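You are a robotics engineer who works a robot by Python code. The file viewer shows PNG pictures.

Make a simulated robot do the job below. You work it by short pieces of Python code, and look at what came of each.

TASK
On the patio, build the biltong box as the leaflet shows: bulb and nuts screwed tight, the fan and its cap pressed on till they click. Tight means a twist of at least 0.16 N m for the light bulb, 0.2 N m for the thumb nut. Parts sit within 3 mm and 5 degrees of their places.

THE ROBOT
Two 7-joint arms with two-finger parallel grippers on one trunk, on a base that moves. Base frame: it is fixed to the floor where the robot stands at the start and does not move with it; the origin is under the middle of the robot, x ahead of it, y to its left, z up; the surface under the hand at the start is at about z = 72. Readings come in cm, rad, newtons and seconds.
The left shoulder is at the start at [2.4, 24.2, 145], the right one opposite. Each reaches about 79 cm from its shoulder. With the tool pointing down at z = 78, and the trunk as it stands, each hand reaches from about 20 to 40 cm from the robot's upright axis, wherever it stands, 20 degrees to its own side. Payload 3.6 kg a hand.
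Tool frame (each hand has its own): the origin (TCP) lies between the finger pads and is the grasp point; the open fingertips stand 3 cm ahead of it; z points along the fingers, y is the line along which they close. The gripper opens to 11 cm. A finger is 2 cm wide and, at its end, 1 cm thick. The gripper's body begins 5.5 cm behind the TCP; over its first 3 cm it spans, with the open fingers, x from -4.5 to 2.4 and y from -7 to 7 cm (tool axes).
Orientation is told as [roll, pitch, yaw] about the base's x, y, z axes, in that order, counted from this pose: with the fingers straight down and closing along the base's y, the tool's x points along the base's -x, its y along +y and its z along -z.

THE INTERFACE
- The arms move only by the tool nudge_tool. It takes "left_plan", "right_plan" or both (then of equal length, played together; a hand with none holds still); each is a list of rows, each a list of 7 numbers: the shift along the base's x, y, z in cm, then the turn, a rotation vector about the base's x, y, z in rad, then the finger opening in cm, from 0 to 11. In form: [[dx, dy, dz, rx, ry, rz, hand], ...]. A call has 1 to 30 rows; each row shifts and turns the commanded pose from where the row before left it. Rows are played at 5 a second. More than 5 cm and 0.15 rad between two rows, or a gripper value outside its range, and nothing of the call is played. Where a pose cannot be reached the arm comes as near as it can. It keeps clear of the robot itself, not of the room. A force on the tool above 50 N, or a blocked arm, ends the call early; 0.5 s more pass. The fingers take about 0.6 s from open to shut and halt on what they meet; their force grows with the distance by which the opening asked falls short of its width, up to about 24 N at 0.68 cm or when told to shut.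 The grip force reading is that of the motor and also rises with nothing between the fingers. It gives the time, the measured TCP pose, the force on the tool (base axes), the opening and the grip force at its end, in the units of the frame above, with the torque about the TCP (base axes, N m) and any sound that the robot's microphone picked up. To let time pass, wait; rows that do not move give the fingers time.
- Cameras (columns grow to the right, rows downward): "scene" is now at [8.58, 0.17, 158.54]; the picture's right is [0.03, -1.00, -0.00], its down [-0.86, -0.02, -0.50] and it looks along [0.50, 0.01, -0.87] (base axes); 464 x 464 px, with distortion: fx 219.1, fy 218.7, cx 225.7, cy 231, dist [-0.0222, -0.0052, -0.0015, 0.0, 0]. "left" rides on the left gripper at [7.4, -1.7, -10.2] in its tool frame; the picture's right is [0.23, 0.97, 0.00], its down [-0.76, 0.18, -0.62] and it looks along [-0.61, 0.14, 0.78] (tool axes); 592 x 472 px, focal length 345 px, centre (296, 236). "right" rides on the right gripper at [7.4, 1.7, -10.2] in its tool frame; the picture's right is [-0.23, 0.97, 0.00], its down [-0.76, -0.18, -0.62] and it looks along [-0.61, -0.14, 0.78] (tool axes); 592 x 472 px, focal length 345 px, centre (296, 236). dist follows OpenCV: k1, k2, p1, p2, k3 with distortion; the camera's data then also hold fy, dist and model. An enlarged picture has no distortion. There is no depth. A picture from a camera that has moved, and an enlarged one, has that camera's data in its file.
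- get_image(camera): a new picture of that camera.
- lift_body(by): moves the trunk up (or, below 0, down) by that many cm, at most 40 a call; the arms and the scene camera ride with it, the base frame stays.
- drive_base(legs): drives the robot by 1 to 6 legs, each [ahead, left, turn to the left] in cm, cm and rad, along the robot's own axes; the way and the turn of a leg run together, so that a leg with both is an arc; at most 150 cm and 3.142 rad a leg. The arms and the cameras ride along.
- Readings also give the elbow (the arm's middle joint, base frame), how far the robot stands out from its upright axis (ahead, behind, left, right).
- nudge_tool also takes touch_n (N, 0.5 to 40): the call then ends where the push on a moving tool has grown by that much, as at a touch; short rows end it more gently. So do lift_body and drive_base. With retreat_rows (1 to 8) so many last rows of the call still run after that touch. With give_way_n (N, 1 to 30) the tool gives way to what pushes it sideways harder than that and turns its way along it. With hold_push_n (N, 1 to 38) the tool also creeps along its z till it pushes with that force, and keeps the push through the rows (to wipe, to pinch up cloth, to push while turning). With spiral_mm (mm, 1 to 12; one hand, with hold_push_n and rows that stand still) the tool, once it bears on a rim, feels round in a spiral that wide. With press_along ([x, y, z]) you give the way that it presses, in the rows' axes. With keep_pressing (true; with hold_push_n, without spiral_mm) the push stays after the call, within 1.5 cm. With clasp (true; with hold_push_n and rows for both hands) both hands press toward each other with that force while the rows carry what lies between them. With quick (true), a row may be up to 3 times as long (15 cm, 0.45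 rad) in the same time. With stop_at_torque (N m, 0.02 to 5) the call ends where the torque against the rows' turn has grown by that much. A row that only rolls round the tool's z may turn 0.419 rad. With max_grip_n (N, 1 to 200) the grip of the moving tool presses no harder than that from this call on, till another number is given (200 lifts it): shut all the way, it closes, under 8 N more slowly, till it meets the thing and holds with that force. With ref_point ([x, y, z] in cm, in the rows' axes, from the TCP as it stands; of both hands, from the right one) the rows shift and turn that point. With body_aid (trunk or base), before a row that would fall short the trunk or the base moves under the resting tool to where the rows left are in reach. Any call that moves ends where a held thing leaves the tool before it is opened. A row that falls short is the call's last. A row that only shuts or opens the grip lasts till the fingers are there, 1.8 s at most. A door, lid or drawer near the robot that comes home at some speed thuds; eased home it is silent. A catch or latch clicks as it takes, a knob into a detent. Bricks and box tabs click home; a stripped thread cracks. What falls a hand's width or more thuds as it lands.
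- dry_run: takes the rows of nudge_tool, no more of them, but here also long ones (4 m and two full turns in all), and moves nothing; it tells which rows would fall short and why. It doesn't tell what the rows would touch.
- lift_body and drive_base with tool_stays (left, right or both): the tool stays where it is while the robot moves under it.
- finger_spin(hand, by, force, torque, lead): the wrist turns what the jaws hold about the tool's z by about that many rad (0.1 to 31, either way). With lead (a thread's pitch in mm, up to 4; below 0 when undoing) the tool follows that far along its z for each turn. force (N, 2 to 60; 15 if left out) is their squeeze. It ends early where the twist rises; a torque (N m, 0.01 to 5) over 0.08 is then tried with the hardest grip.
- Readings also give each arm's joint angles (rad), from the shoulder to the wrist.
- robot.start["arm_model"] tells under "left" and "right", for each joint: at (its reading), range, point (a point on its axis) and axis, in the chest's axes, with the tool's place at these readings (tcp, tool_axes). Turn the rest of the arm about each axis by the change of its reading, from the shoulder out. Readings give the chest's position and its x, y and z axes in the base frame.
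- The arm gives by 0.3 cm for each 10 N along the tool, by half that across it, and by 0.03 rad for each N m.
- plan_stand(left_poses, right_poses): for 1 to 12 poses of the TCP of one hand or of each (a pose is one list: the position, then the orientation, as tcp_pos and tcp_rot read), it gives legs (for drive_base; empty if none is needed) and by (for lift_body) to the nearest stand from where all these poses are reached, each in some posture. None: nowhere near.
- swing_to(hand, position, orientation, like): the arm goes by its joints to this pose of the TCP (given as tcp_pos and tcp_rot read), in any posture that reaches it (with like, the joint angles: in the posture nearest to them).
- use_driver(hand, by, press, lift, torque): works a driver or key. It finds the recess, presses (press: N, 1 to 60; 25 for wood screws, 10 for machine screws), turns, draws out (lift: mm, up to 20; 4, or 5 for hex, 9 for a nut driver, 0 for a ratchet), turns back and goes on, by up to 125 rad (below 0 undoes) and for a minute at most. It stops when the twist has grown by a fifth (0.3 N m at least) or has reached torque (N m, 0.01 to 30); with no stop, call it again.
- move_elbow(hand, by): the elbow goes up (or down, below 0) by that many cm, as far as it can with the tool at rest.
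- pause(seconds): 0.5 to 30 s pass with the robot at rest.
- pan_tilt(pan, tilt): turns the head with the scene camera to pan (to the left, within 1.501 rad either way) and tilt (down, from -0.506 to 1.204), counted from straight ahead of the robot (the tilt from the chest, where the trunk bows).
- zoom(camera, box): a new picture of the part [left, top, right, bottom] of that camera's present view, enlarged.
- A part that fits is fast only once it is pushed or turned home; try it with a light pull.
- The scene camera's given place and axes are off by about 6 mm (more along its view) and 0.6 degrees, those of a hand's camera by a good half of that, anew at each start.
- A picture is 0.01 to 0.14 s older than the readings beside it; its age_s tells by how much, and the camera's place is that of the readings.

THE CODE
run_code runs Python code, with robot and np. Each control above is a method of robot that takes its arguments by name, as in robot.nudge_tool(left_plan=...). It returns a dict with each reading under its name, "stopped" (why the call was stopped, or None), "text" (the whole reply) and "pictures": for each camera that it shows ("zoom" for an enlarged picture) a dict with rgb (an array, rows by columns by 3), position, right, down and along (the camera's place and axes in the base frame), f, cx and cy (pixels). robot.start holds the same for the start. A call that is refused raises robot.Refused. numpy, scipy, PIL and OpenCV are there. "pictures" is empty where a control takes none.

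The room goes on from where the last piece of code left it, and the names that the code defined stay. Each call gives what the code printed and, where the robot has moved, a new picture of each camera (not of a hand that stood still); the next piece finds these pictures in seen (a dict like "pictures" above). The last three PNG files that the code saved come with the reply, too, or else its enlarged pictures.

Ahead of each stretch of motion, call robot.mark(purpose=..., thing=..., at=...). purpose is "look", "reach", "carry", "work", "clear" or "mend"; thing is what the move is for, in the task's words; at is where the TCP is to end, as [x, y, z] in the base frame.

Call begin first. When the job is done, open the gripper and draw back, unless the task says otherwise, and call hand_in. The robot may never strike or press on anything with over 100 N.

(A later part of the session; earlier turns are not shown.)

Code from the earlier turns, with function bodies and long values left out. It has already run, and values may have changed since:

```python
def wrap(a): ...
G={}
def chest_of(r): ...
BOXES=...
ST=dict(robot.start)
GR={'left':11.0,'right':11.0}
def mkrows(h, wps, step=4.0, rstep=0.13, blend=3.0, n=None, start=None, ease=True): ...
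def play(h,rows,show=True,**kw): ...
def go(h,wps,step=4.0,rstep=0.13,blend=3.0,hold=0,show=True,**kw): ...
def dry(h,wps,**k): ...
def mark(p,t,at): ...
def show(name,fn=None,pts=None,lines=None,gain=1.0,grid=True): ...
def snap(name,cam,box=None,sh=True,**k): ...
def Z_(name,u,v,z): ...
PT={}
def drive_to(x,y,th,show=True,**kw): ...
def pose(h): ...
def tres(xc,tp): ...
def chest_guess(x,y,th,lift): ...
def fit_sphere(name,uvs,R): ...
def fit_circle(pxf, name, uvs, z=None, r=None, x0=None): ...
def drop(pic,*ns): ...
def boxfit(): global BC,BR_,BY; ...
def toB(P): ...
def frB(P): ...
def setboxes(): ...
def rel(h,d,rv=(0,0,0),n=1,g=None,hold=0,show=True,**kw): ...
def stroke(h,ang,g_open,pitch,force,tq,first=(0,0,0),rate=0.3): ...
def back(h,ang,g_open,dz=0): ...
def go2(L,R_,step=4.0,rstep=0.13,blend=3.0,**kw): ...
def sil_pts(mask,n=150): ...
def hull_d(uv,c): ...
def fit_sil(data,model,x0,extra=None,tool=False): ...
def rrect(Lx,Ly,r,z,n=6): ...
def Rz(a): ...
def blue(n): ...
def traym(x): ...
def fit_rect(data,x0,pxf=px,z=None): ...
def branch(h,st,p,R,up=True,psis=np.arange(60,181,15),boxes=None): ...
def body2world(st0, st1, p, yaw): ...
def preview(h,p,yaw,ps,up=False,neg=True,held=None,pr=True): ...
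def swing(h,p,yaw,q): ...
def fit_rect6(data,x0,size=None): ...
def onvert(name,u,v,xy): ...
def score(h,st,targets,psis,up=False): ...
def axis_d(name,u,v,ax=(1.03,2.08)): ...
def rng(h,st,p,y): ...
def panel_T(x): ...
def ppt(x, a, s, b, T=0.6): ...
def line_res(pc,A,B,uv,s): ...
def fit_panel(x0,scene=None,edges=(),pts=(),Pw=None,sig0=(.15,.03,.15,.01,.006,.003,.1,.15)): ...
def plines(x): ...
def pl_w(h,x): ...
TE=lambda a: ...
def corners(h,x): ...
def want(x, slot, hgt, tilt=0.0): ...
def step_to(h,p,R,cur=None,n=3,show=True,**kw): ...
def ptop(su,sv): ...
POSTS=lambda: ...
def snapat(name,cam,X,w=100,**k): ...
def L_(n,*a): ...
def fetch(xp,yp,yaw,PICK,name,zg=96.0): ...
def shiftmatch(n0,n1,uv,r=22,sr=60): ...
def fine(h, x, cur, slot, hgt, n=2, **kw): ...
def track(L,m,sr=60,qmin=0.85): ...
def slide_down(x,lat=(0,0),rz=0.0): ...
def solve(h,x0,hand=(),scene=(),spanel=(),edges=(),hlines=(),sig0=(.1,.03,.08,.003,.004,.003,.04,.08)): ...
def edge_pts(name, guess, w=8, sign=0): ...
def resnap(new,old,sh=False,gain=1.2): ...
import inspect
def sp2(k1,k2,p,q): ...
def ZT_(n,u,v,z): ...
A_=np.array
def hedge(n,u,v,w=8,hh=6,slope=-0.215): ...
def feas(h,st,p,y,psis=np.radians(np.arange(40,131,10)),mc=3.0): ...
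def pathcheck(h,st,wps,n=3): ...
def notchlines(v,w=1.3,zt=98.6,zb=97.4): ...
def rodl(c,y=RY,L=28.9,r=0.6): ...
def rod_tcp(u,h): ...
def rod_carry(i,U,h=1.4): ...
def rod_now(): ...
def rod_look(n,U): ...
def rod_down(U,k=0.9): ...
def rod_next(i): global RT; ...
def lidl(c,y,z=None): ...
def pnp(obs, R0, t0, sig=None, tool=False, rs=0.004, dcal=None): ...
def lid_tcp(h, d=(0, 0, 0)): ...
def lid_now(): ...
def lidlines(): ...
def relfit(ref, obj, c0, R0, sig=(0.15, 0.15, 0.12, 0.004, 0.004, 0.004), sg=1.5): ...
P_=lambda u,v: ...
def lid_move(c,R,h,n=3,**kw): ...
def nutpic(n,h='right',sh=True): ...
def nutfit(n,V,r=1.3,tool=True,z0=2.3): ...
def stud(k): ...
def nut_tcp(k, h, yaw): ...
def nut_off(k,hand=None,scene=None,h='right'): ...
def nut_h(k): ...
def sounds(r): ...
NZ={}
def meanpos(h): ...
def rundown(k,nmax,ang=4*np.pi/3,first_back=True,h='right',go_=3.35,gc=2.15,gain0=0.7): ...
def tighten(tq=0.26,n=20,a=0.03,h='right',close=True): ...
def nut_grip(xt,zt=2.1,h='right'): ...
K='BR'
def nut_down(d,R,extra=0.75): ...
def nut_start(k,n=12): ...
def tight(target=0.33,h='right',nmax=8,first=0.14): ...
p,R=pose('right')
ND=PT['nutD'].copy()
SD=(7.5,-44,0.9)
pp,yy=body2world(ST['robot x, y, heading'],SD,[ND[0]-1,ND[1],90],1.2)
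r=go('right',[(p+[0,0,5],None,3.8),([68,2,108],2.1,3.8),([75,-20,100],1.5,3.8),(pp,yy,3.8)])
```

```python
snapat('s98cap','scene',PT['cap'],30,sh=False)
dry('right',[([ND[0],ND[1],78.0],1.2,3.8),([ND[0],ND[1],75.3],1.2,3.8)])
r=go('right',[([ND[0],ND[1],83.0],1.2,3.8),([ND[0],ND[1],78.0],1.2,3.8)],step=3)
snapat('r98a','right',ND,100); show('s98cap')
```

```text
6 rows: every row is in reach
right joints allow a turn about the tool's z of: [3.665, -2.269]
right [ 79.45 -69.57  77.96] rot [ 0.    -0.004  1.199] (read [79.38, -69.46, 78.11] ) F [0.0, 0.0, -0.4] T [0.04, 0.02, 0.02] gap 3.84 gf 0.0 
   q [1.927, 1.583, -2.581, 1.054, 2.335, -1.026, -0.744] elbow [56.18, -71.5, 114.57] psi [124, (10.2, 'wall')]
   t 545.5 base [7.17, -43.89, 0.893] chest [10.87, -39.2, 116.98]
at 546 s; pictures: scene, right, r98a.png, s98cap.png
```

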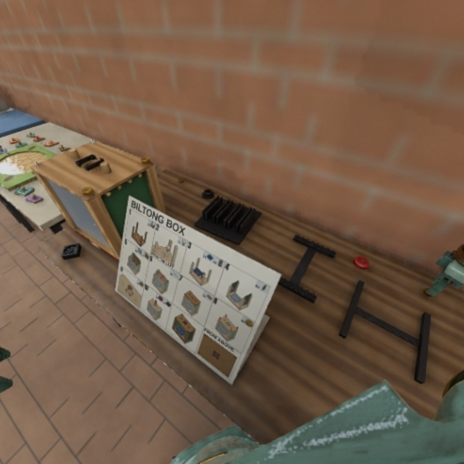

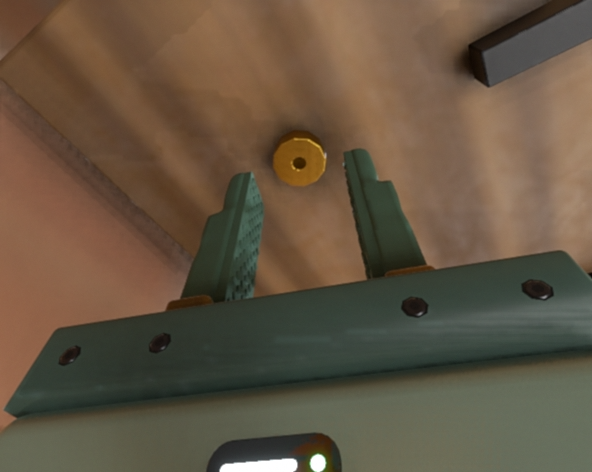

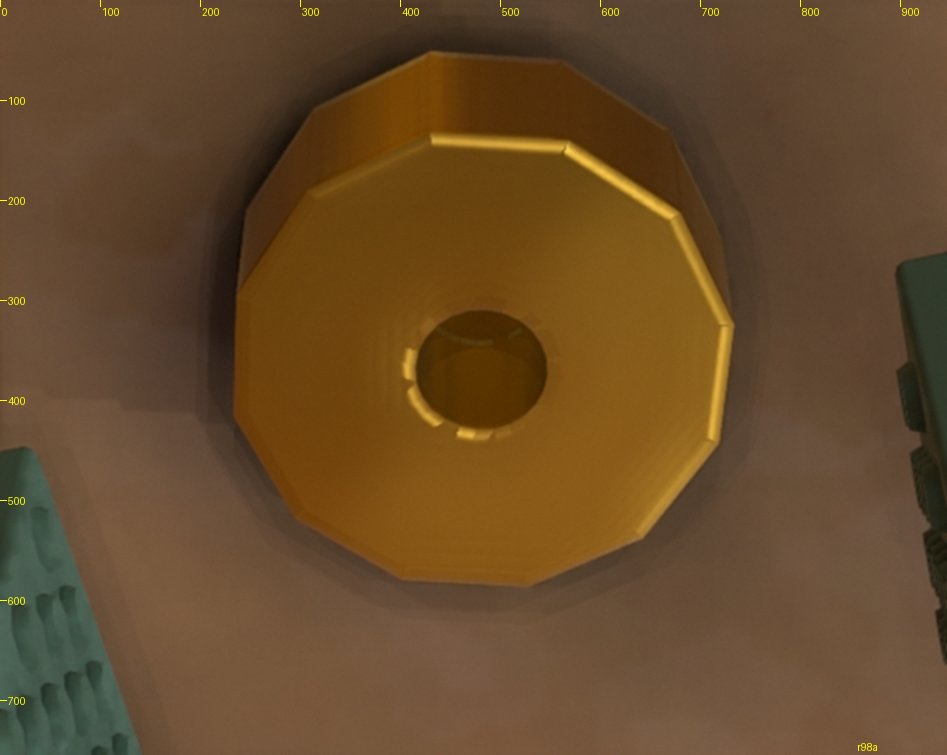

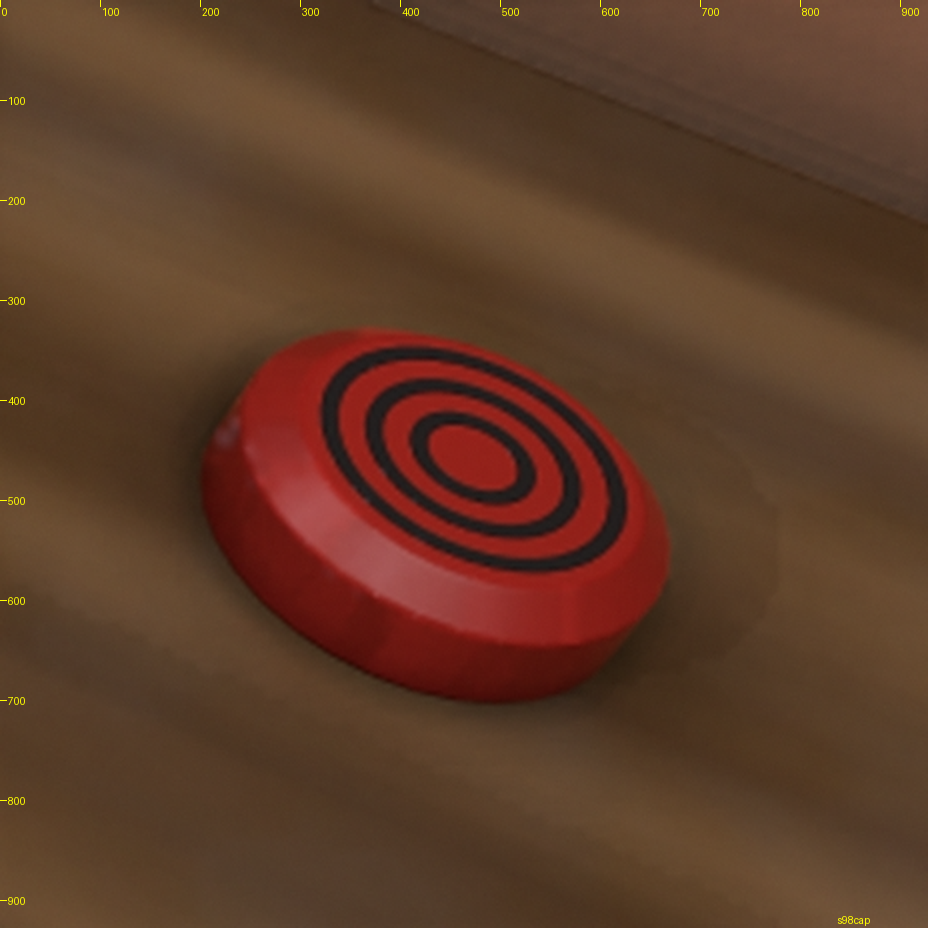

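```python
xt=nutfit('r98a',[(431,133),(569,142),(680,212),(734,324),(718,444),(642,540),(528,587),(403,579),(298,518),(234,414),(237,293),(310,190)],z0=4.5)
r=nut_grip(xt); nutpic('r99a')
```

```text
nut [-0.035 -0.089  4.769  0.032] rms 0.91
move [ 0.098  0.01  -2.668]
right joints allow a turn about the tool's z of: [3.84, -2.094]
right [ 79.72 -69.52  75.38] rot [-0.002  0.005  1.199] (read [79.55, -69.3, 75.41] ) F [0.1, -0.1, 0.6] T [-0.01, 0.0, -0.01] gap 2.33 gf 23.6 
   q [1.569, 1.47, -2.436, 0.967, 2.545, -0.897, -0.887] elbow [57.58, -68.69, 113.75] psi [136, (9.9, 'wall')]
   t 548.4 base [7.17, -43.89, 0.893] chest [11.08, -39.18, 117.2]
at 548 s; pictures: scene, right, r99a.png
```

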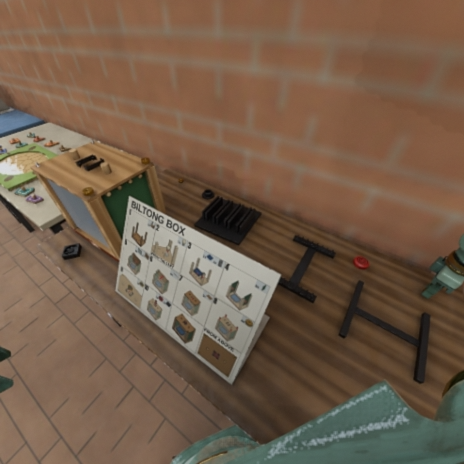

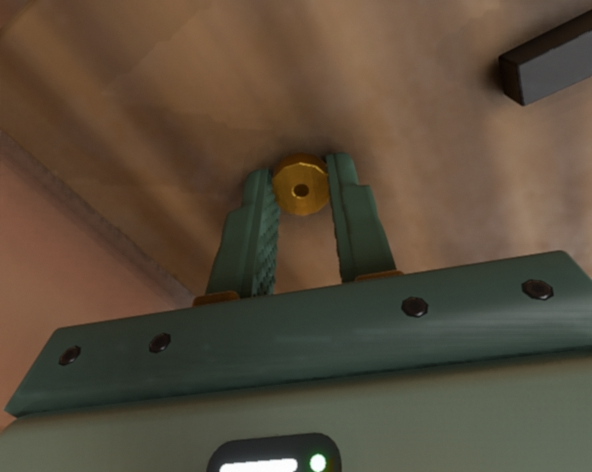

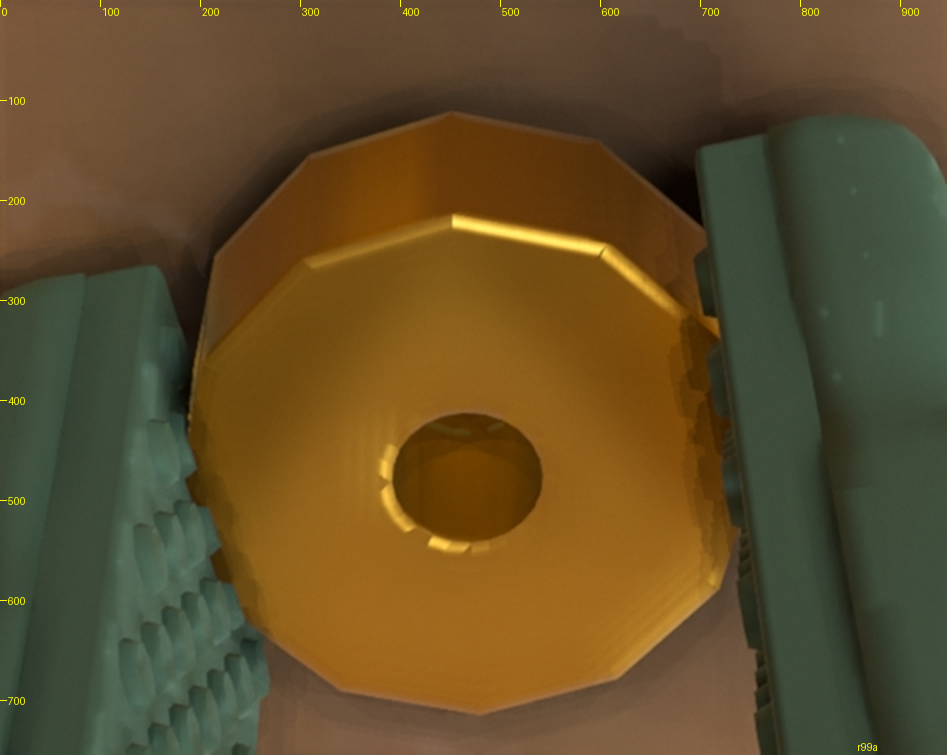

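```python
NT=nutfit('r99a',[(452,214),(607,243),(719,591),(620,679),(482,714),(341,690),(305,258)])
K='FL'; Y0=4.6; SF=(10,15,0.85)
mark('carry','thumb nut',nut_tcp(K,-0.4,Y0))
pp,yy=body2world(ST['robot x, y, heading'],SF,nut_tcp(K,6.5,Y0),Y0); print(pp,yy)
p,_=pose('right'); W=[(p+[0,0,7],1.2,0),([72,-58,98],1.9,0),([58,-34,110],3.2,0),(pp,yy,0)]
rows,_=mkrows('right',W,rstep=0.148); print(len(rows),robot.dry_run(right_plan=rows[:30])['text'])
r=go('right',W,rstep=0.148)
assert not r['stopped'] and r['right_elbow'][2]>113
```

```text
nut [0.066 0.003 2.075 0.171] rms 1.31
[ 38.051 -11.691 110.453] 4.643
28 every row is in reach
right joints allow a turn about the tool's z of: [5.236, -1.92]
right [ 37.99 -11.57 110.34] rot [-0.005 -0.005 -1.642] (read [37.87, -11.53, 110.39] ) F [0.7, -1.1, -0.1] T [-0.01, 0.01, 0.0] gap 2.33 gf 23.6 
   q [1.868, 0.295, -1.307, 1.705, 2.62, -2.347, -1.424] elbow [54.84, -33.08, 121.25] psi [88, (15.1, 'leaf1')]
   t 554.5 base [7.17, -43.89, 0.893] chest [11.17, -39.09, 116.68]
at 555 s; pictures: scene, right
```

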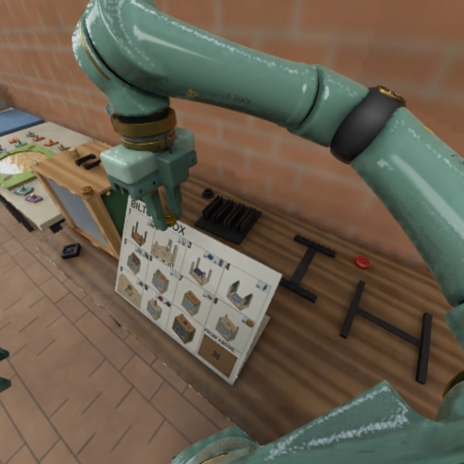

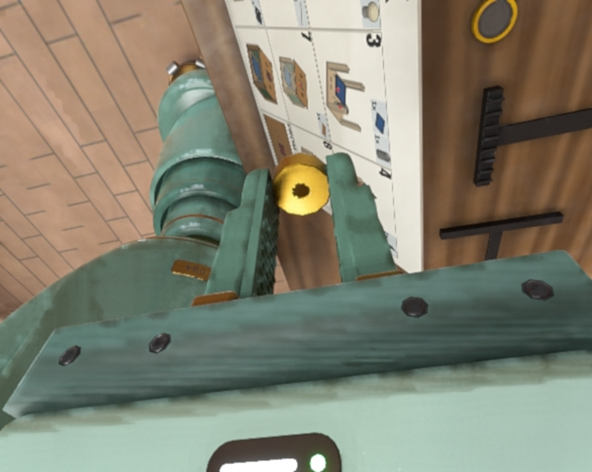

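```python
snap('r100m','right',[440,0,550,88],sh=False)
r=drive_to(*SF); assert not r['stopped']
r=go('right',[(nut_tcp(K,3.8,Y0),Y0,0)],step=1.5)
snap('r101b','right',[232,80,372,192]); snapat('s101','scene',stud(K)+[0,0,2],55)
```

```text
left [12.67 59.71 95.98] rot [-0.003 -0.001 -0.427] (read [12.75, 59.68, 95.81] ) F [-0.1, -0.5, 0.1] T [-0.01, 0.02, 0.01] gap 3.96 gf 0.1 
   q [1.475, 1.201, -1.335, 2.388, 2.159, -1.997, 0.545] elbow [-15.72, 65.54, 113.38] psi [84, (27.1, 'box')]
right [ 41.47  46.5  110.27] rot [-0.007 -0.004 -1.674] (read [41.68, 46.53, 110.25] ) F [0.6, 0.4, -0.8] T [-0.04, -0.01, -0.02] gap 2.33 gf 23.5 
   q [1.868, 0.295, -1.307, 1.705, 2.62, -2.347, -1.424] elbow [58.08, 24.33, 120.94] psi [88, (11.5, 'box')]
   t 560.7 base [9.69, 15.41, 0.862] chest [13.81, 19.83, 116.74]
right joints allow a turn about the tool's z of: [5.411, -1.92]
right [ 42.28  45.76 107.82] rot [ 0.003  0.001 -1.683] (read [42.26, 45.84, 107.84] ) F [-0.1, 0.1, 0.0] T [-0.02, 0.0, 0.0] gap 2.33 gf 24.1 
   q [1.801, 0.333, -1.307, 1.768, 2.545, -2.327, -1.424] elbow [58.61, 23.4, 118.94] psi [86, (10.7, 'box')]
   t 561.9 base [9.69, 15.39, 0.862] chest [13.82, 19.81, 116.64]
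at 562 s; pictures: scene, right, left, r101b.png, s101.png
```

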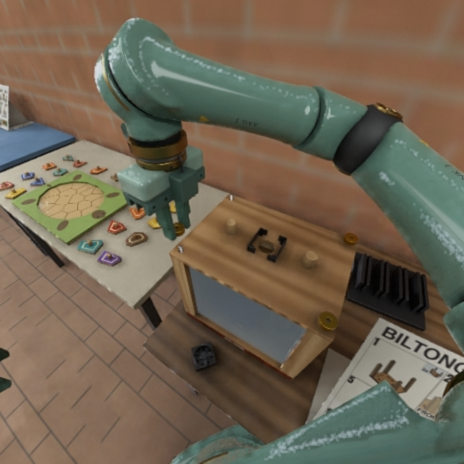

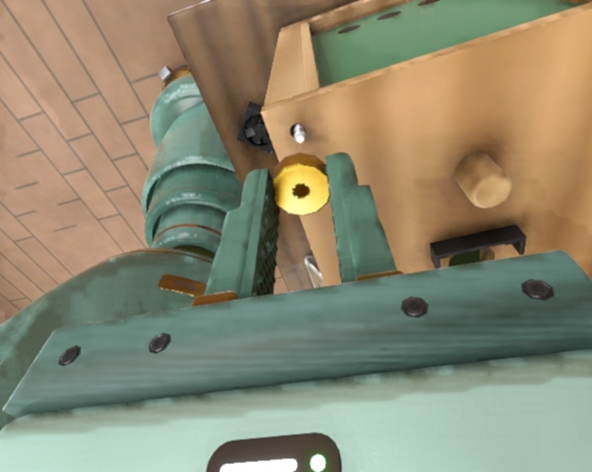

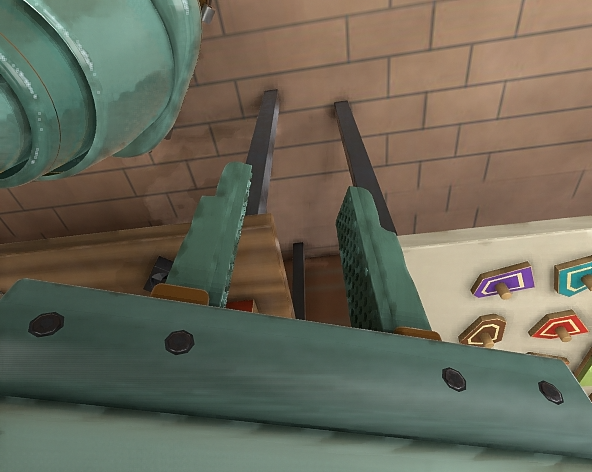

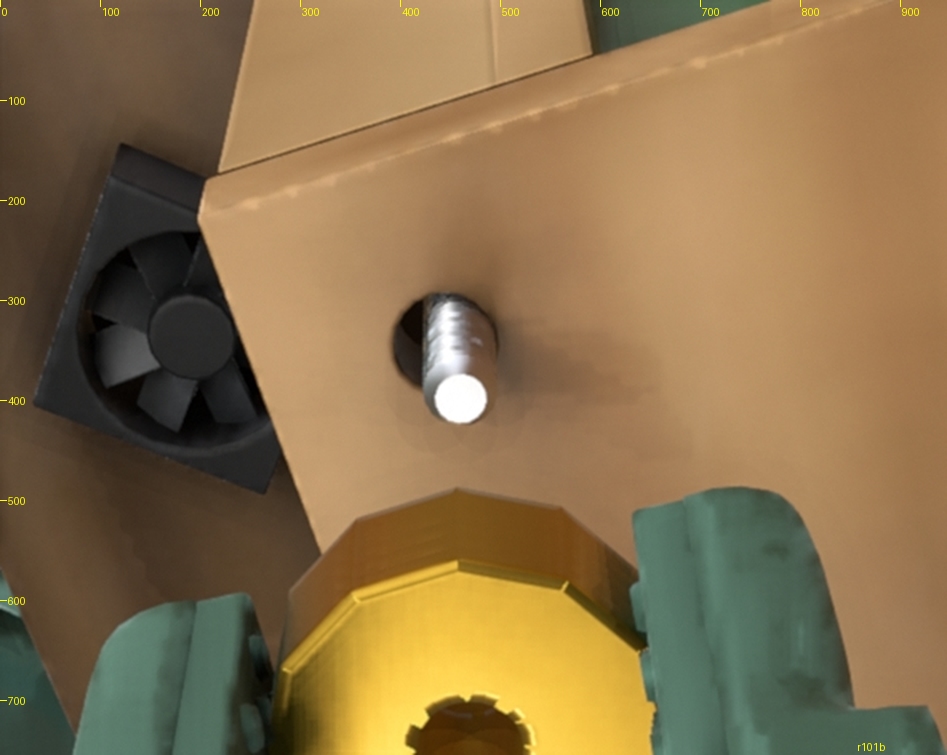

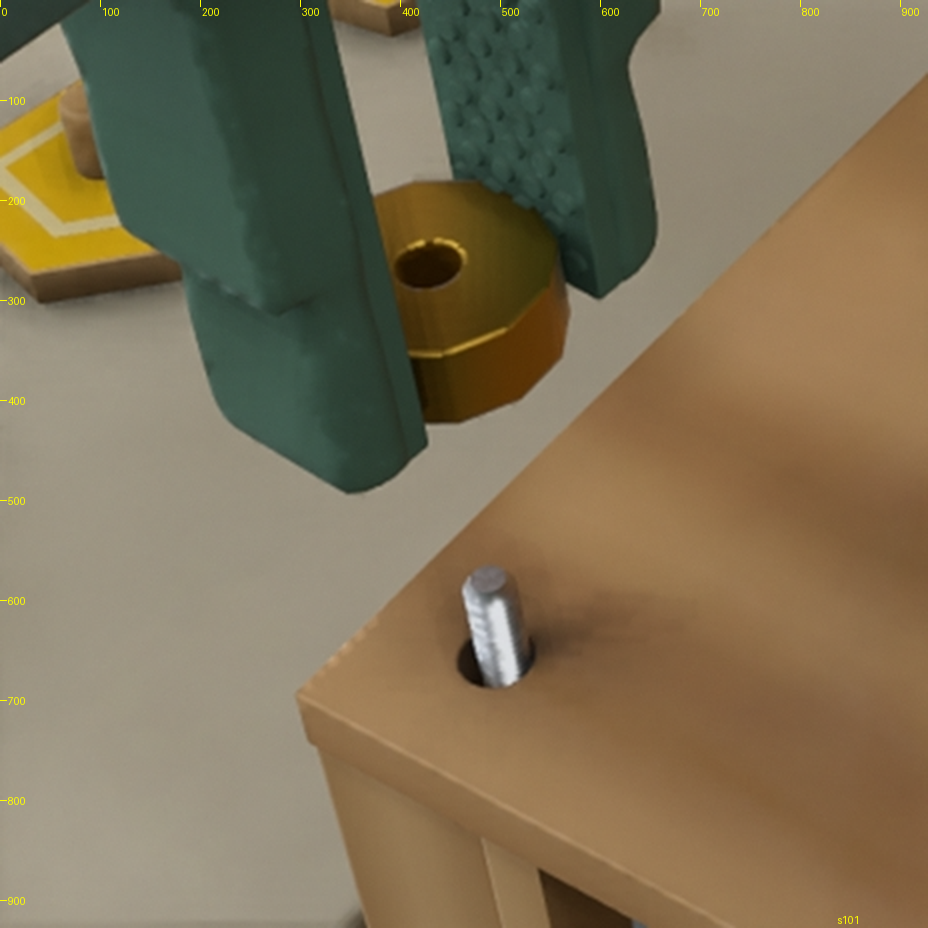

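```python
snapat('s101f','scene',PT['fan'],40,sh=False)
d,R=nut_off(K,('r101b',A_([461.5,399])),('s101',A_([487,579]),A_([429,265])))
assert np.abs(d[:2]).max()<0.4
r=nut_down(d,R); print(nut_h(K))
nutpic('r102a'); snapat('s102','scene',stud(K)+[0,0,2],55)
```

```text
nut underside - tip [-0.03  -0.149  3.923] sd [0.021 0.021 0.034] res [-0.5  0.   0.5 -0.1 -0.4  0.2] tilt [0.002 0.001]
STOPPED: stopped in row 13 (right hand): the force on the tool changed by as much as was asked; the commanded pose now lies on the row's line, as far along as the tool got
right joints allow a turn about the tool's z of: [5.411, -1.92] | stopped in row 13 (right hand): the force on the tool changed by as much as was asked; the commanded pose now lies on the row's line, as far along as the tool got
right [ 42.3   45.92 103.5 ] rot [ 0.002  0.002 -1.683] (read [42.32, 46.02, 103.53] ) F [0.5, 1.6, 1.0] T [0.04, 0.0, -0.04] gap 2.33 gf 23.7 
   q [1.686, 0.34, -1.309, 1.803, 2.412, -2.295, -1.445] elbow [58.98, 23.47, 115.28] psi [83, (8.4, 'box')]
   t 565.7 base [9.69, 15.4, 0.862] chest [13.8, 19.85, 116.64]
[ 0.074  0.083 -0.454]
at 566 s; pictures: scene, right, r102a.png, s102.png
```

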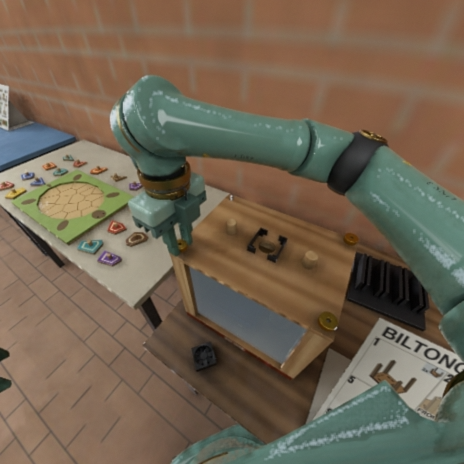

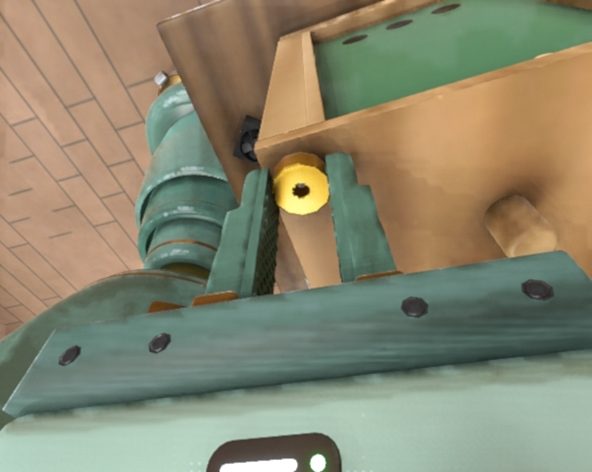

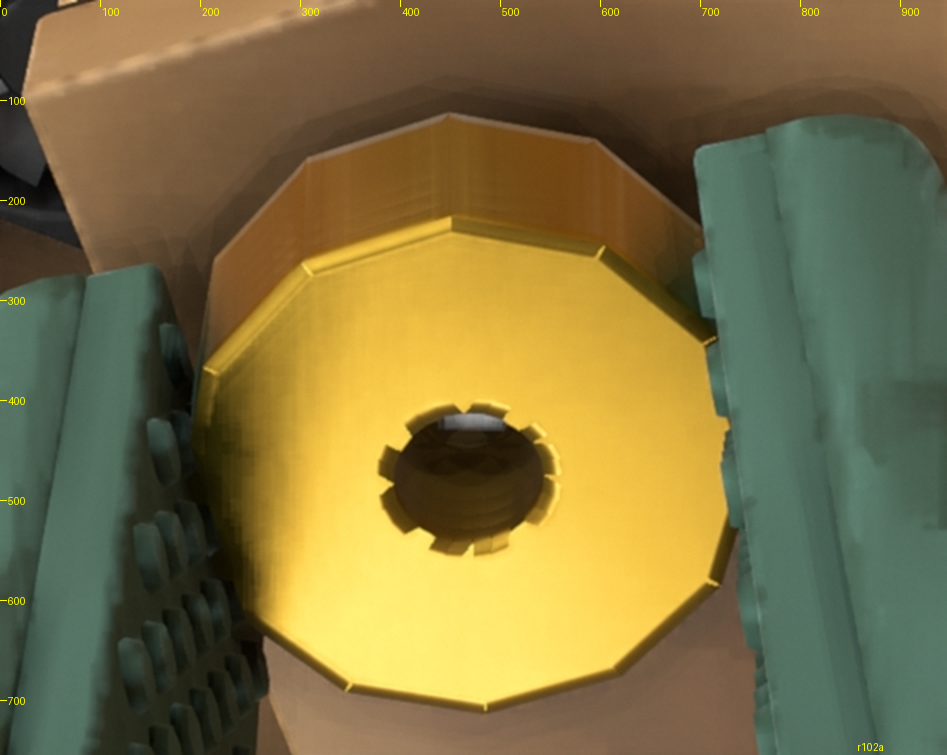

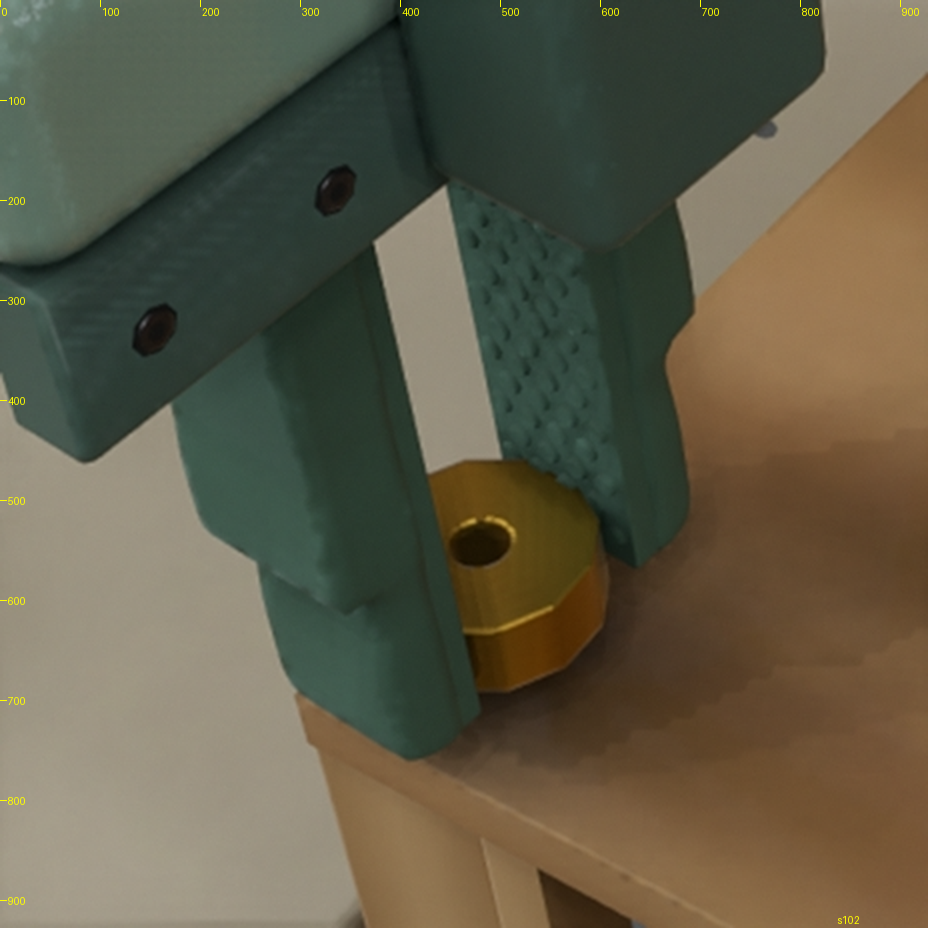

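```python
exec(inspect.getsource(rundown).replace('[0.25,0.25,g]','[0.08,0.08,g]'))
r=nut_start(K); assert not r['stopped']
r=rundown(K,7)
nutpic('r103b'); snapat('s103','scene',stud(K)+[0,0,2],55)
```

```text
right joints allow a turn about the tool's z of: [1.396, -6.109]
right [ 42.29  45.91 103.42] rot [ 0.004 -0.002  0.483] (read [42.24, 46.08, 103.33] ) F [-0.6, 1.9, 1.3] T [0.04, 0.02, -0.01] gap 2.32 gf 24.5 
   q [2.41, 0.215, -2.173, 1.803, 2.543, -1.276, 1.958] elbow [53.28, 21.83, 134.5] psi [138, (12.4, 'leaf1')]
   t 568.8 base [9.69, 15.4, 0.862] chest [13.81, 19.85, 116.64]
0 574.6 [ 0.11  0.14 -0.36] top-tip 0.49 yaw -1.60>0.49 F [0.0, 2.6, -0.4] Tz 0.01 2.37 8.7 q7 2.019 ez 132.93 [] 
1 580.6 [ 0.06  0.14 -0.24] top-tip 0.42 yaw -1.61>0.49 F [-0.3, 1.6, 0.2] Tz 0.0 2.35 8.6 q7 2.03 ez 132.87 [] 
2 586.5 [ 0.07  0.05 -0.01] top-tip 0.35 yaw -1.60>0.48 F [0.0, 4.3, 0.5] Tz 0.01 2.37 8.9 q7 2.032 ez 132.75 [] 
3 592.5 [ 0.02  0.12 -0.08] top-tip 0.29 yaw -1.61>0.48 F [-1.4, 2.9, -1.8] Tz 0.03 2.36 8.5 q7 2.032 ez 132.93 [] 
4 598.4 [ 0.13  0.19 -0.14] top-tip 0.22 yaw -1.60>0.49 F [-1.6, 3.0, -0.1] Tz -0.01 2.37 9.0 q7 2.023 ez 133.0 [] 
5 603.5 [ 0.01  0.03 -0.13] top-tip 0.19 yaw -1.60>2.82 F [1.2, -0.9, 0.6] Tz 0.03 2.39 8.7 q7 0.072 ez 122.24 [] stopped in row 6 (right hand): the torque grew by the amount asked; the commanded pose is now the measured one
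at 604 s; pictures: scene, right, r103b.png, s103.png
```

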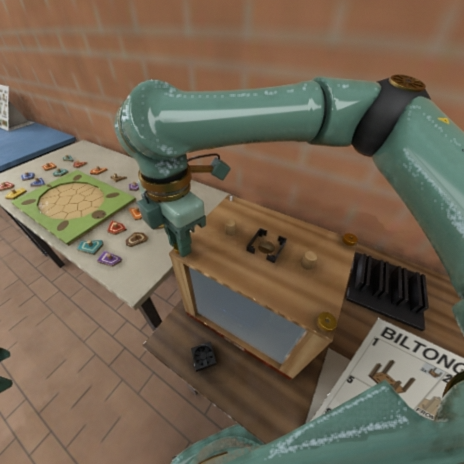

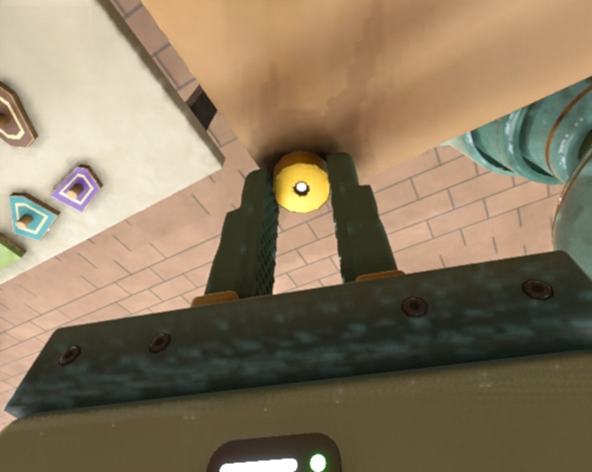

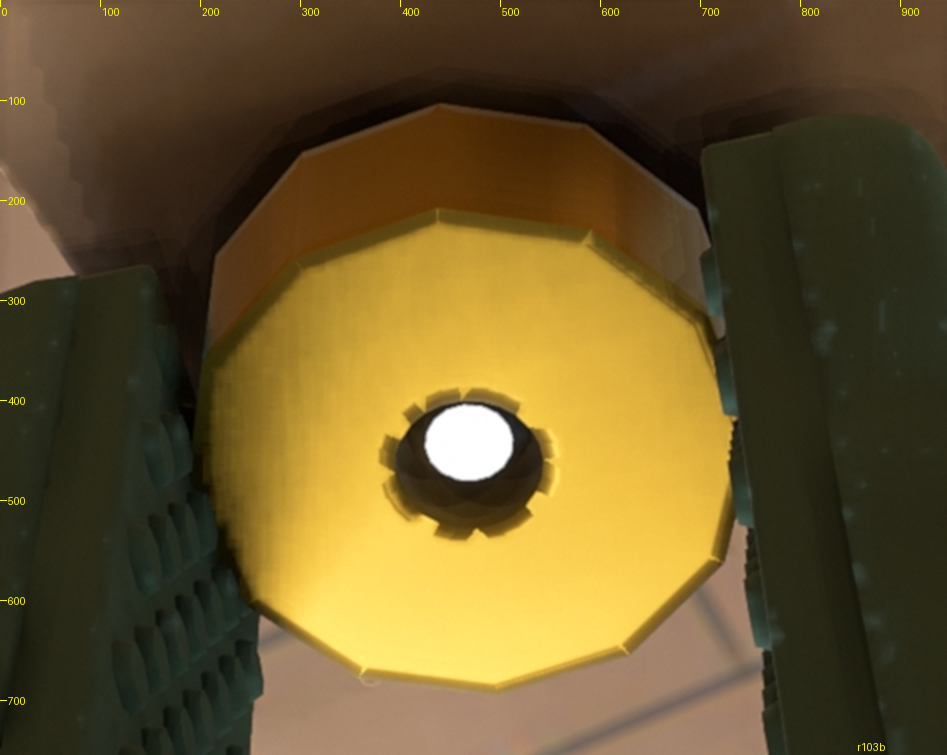

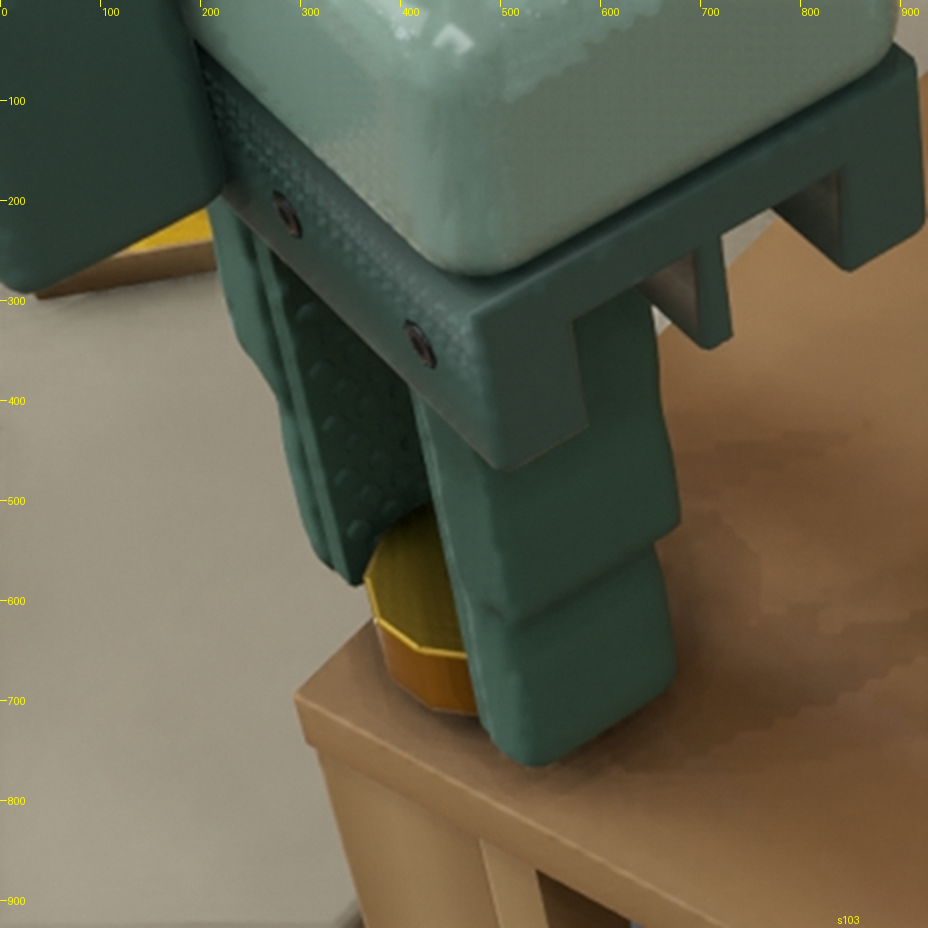

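```python
r=tight(); nutpic('r104a')
BOXES['box']=([39.5,16.5,72],[62.7,47.7,101.2]); BOXES['knob']=([49.5,22.8,72],[52.7,41.5,102.2])
NA=PT['nutA'].copy()
c,Rc=chest_of(ST); print('shoulder now',c+Rc@G['right']['S'],'guess',chest_guess(9.69,15.4,0.862,-28.5)[0]+chest_guess(9.69,15.4,0.862,-28.5)[1]@G['right']['S'])
for st in [(12,22,1.2,-28.5),(12,22,1.35,-28.5),(12.5,20,1.3,-28.5),(12,24,1.25,-31),(13,21,1.3,-28.5)]:
    d,o=feas('right',st,[NA[0],NA[1],75.5],1.2,psis=np.radians(np.arange(80,181,20)))
    c,Rc=chest_guess(*st); print(st,np.round(c+Rc@G['right']['S'],1),round(d,1),[(a,cl) for a,cl,q in o], np.round(o[-1][2],2) if o else None)
    rng('right',st,nut_tcp('BL',0,3),3.0)
```

```text
+0.140 total 0.128 Tz 0.26 [2.3, -0.3, 0.7] 2.35 [] 
  +0.063 total 0.192 Tz 0.29 [1.1, 0.5, 3.1] 2.35 [] 
  +0.040 total 0.231 Tz 0.34 [1.9, 0.6, 1.4] 2.35 [] 
shoulder now [ 33.336   5.458 116.453] guess [ 33.203   5.736 116.372]
(12, 22, 1.2, -28.5) [ 37.4  20.7 116.4] 57.7 [(80, -1.3), (100, 0.3), (120, 0.3)] [ 1.3   1.22 -1.9   0.78  2.35 -1.13 -0.26]
(12, 22, 1.2, -28.5) [ 61.  45. 104.] y 3.0 d 35 down 70-90 [1.8, 1.4, -1.4, 2.1, 2.5, -2.2, -0.3] | up 90-140 [-0.1, 2.2, 0.1, 2.1, 2.4, -1.4, -0.9]
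(12, 22, 1.35, -28.5) [ 37.3  24.5 116.4] 57.1 [(80, -1.3), (100, 0.3), (120, 0.3)] [ 0.74  1.43 -1.35  0.85  2.33 -1.09 -0.31]
(12, 22, 1.35, -28.5) [ 61.  45. 104.] y 3.0 d 32 down 70-70 [-0.4, 1.5, 0.8, 2.2, 2.6, -2.4, -0.2] | up 70-130 [0.5, 1.9, -0.3, 2.2, 2.4, -1.7, -0.7]
(12.5, 20, 1.3, -28.5) [ 37.9  21.2 116.4] 57.2 [(80, -1.2), (100, 0.3), (120, 0.3)] [ 1.15  1.34 -1.75  0.84  2.33 -1.1  -0.24]
(12.5, 20, 1.3, -28.5) [ 61.  45. 104.] y 3.0 d 34 down 70-80 [2.1, 1.5, -1.7, 2.1, 2.5, -2.2, -0.3] | up 80-140 [0.1, 2.0, 0.0, 2.1, 2.4, -1.5, -0.7]
(12, 24, 1.25, -31) [ 37.7  24.7 113.8] 55.8 [(80, -2.4), (100, 0.3), (120, 0.3)] [ 1.46  1.43 -2.04  0.97  2.32 -1.1  -0.25]
(12, 24, 1.25, -31) [ 61.  45. 104.] y 3.0 d 32 down 70-70 [0.9, 1.5, -0.4, 2.2, 2.7, -2.4, -0.1] | up 80-130 [0.3, 2.1, -0.1, 2.2, 2.5, -1.5, -0.8]
(13, 21, 1.3, -28.5) [ 38.4  22.2 116.4] 56.5 [(80, -1.1), (100, 0.3), (120, 0.3)] [ 1.11  1.38 -1.72  0.91  2.3  -1.08 -0.23]
(13, 21, 1.3, -28.5) [ 61.  45. 104.] y 3.0 d 33 down 70-80 [2.3, 1.5, -1.9, 2.2, 2.5, -2.2, -0.3] | up 80-130 [0.2, 2.0, -0.0, 2.2, 2.4, -1.5, -0.7]
at 606 s; pictures: scene, right, r104a.png
```

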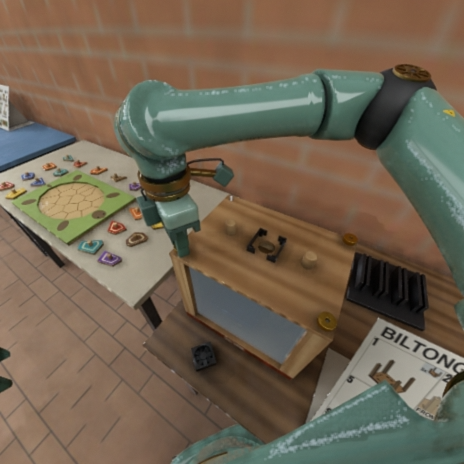

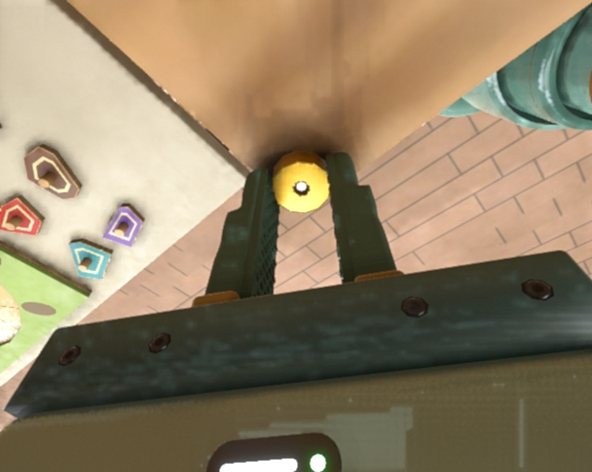

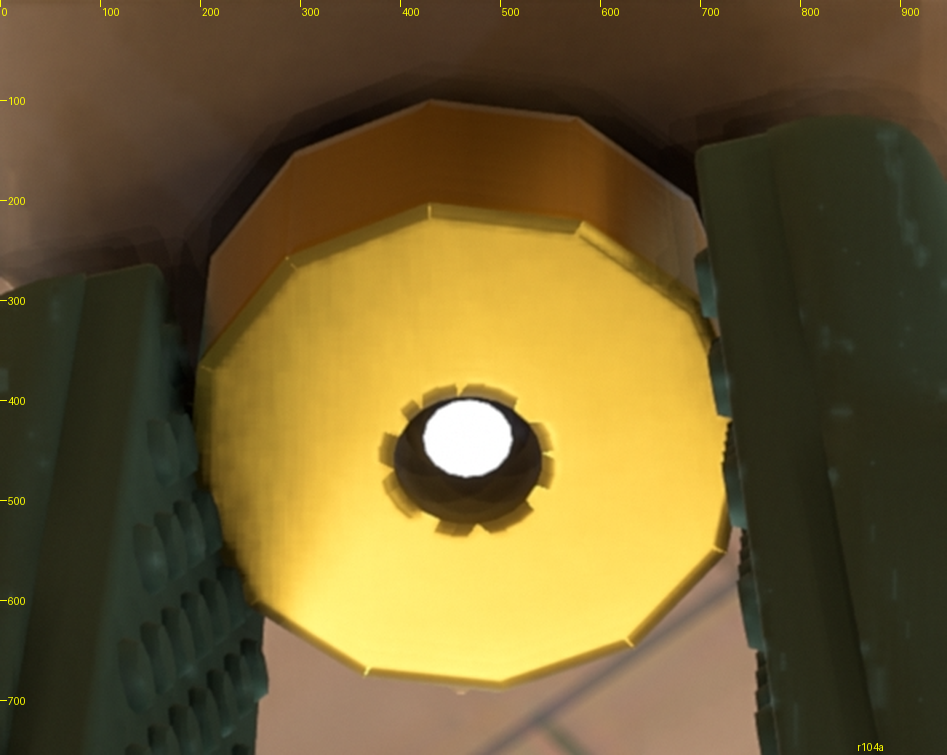

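```python
print([np.round(Z_('s78a',u,v,72.0),1).tolist() for u,v in[(650,285),(928,376)]])
print([np.round(Z_('l48',u,v,72.0),1).tolist() for u,v in[(0,196),(300,266),(620,356),(947,441)]])
print([np.round(Z_('s48b',u,v,72.0),1).tolist() for u,v in[(0,102),(564,95)]])
print([np.round(Z_('l50b',u,v,72.0),1).tolist() for u,v in[(947,555)]])
snapat('s104w','scene',[92,20,75],160); snapat('s104n','scene',NA,40,sh=False); show('l48'); show('l33a')
```

```text
[[96.0, 48.5, 72.0], [95.3, 21.1, 72.0]]
[[91.3, -39.7, 72.0], [91.7, -18.5, 72.0], [93.8, 9.2, 72.0], [95.7, 45.0, 72.0]]
[[90.8, -46.6, 72.0], [88.7, -80.5, 72.0]]
[[86.3, -80.6, 72.0]]
at 606 s; pictures: s104w.png, l48.png, l33a.png
```

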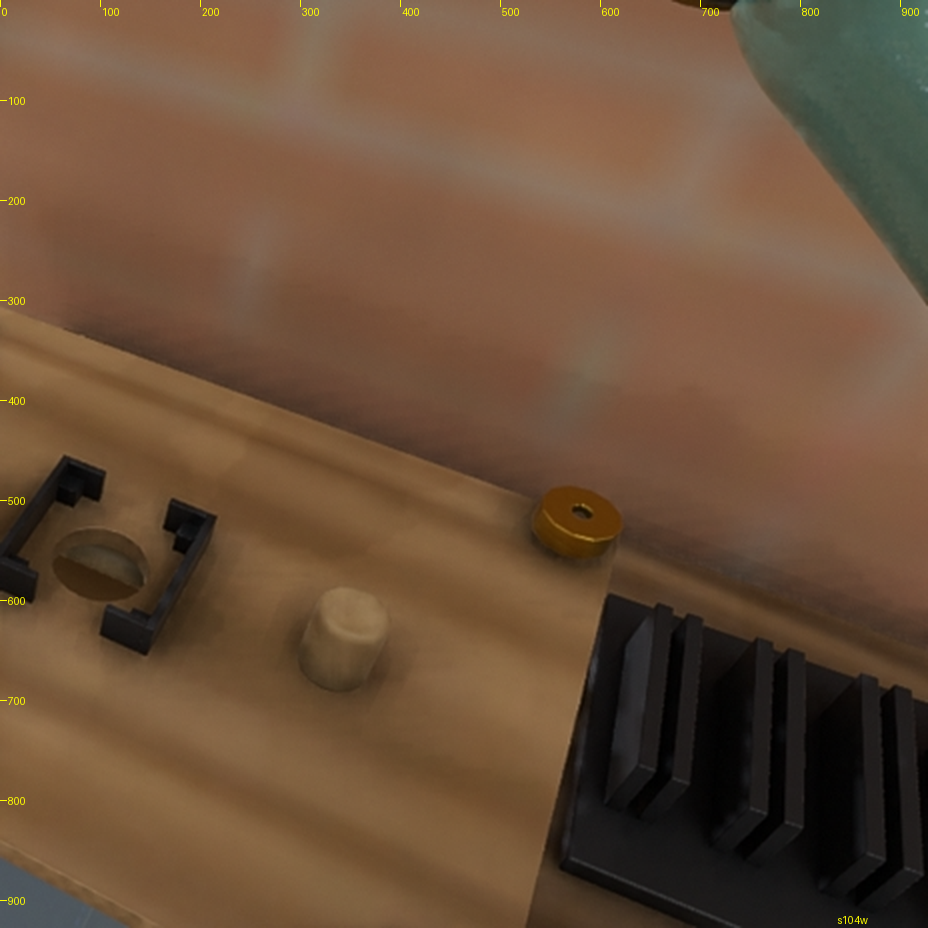

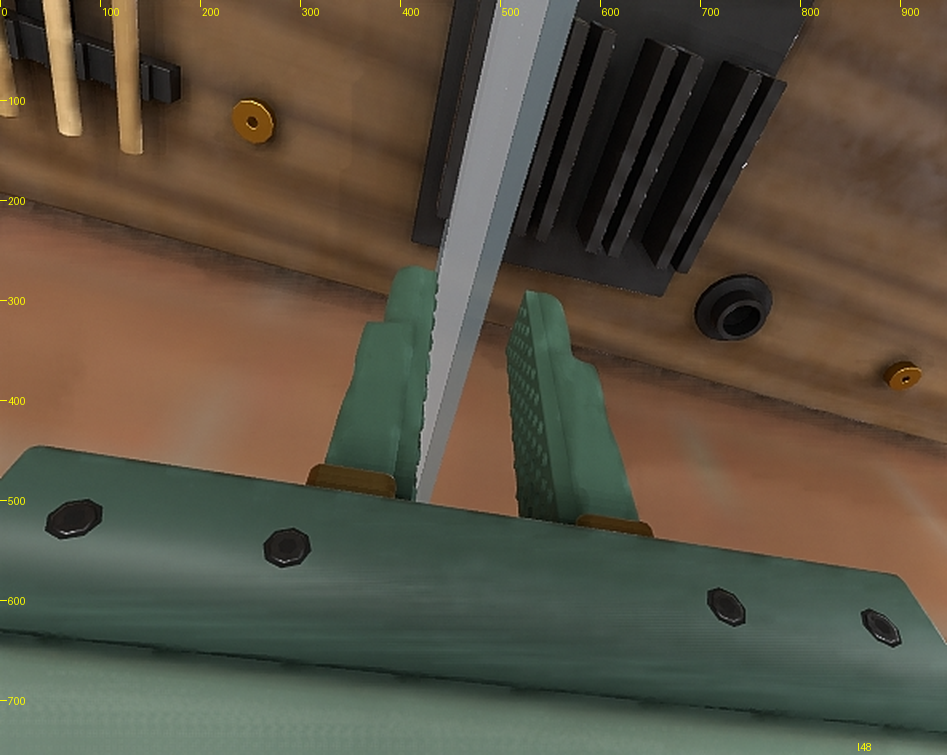

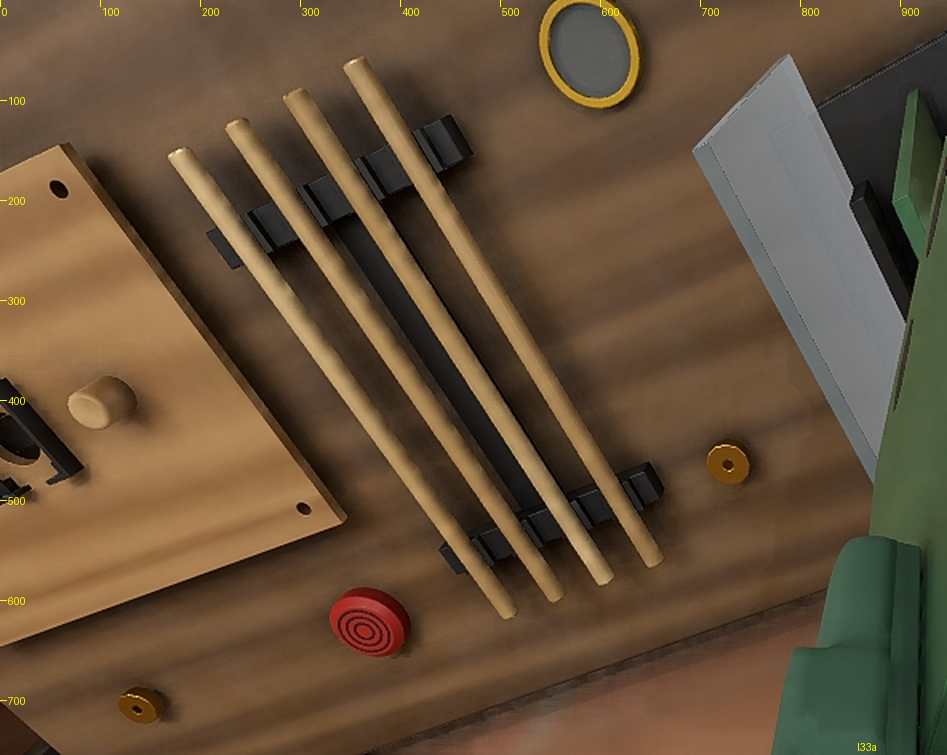

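```python
BOXES['wall']=([96,-150,0],[120,150,200])
p,R=pose('right')
mark('clear','thumb nut',p+[0,0,5])
play('right',[[0,0,0,0,0,0,3.8]],show=False)
mark('reach','thumb nut',[NA[0],NA[1],75.5]); SN=(12.5,21,1.25)
pp,yy=body2world(ST['robot x, y, heading'],SN,[84,NA[1],106],0.0); print(pp,yy)
W=[(p+[0,0,5.5],None,3.8),([60,32,110],1.6,3.8),([74,15,109],0.5,3.8),(pp,yy,3.8)]
rows,_=mkrows('right',W,rstep=0.148); print(len(rows),robot.dry_run(right_plan=rows[:30])['text'])
r=go('right',W,rstep=0.148)
assert not r['stopped'] and r['right_elbow'][2]>114
r=drive_to(*SN)
```

```text
[ 80.644   0.008 106.   ] -0.388
24 every row is in reach
right joints allow a turn about the tool's z of: [0.873, -5.061]
right [ 80.52   0.01 105.94] rot [-0.001 -0.003 -0.388] (read [80.47, 0.03, 106.08] ) F [0.4, 0.0, -0.1] T [0.04, 0.0, 0.01] gap 3.85 gf 0.0 
   q [2.569, 1.674, -2.03, 1.489, 2.443, -2.508, 2.051] elbow [57.53, -14.64, 115.32] psi [63, (9.7, 'leaf1')]
   t 612.1 base [9.69, 15.39, 0.862] chest [13.76, 19.71, 116.85]
left [-1.85 62.54 96.  ] rot [-0.     0.001 -0.034] (read [-1.73, 62.61, 96.01] ) F [0.2, 0.0, 0.9] T [-0.02, 0.03, 0.01] gap 3.96 gf 0.0 
   q [1.468, 1.201, -1.335, 2.384, 2.15, -1.991, 0.541] elbow [-30.24, 57.47, 113.44] psi [85, (40.5, 'box')]
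right [ 83.82  33.54 105.94] rot [-0.003 -0.001  0.006] (read [83.65, 33.65, 106.01] ) F [0.2, -0.4, 0.3] T [0.0, 0.01, 0.0] gap 3.85 gf 0.1 
   q [2.567, 1.674, -2.03, 1.489, 2.445, -2.508, 2.051] elbow [68.12, 11.44, 115.42] psi [63, (6.8, 'wall')]
   t 613.7 base [12.87, 20.64, 1.249] chest [14.62, 26.35, 116.87]
at 614 s; pictures: scene, right, left
```

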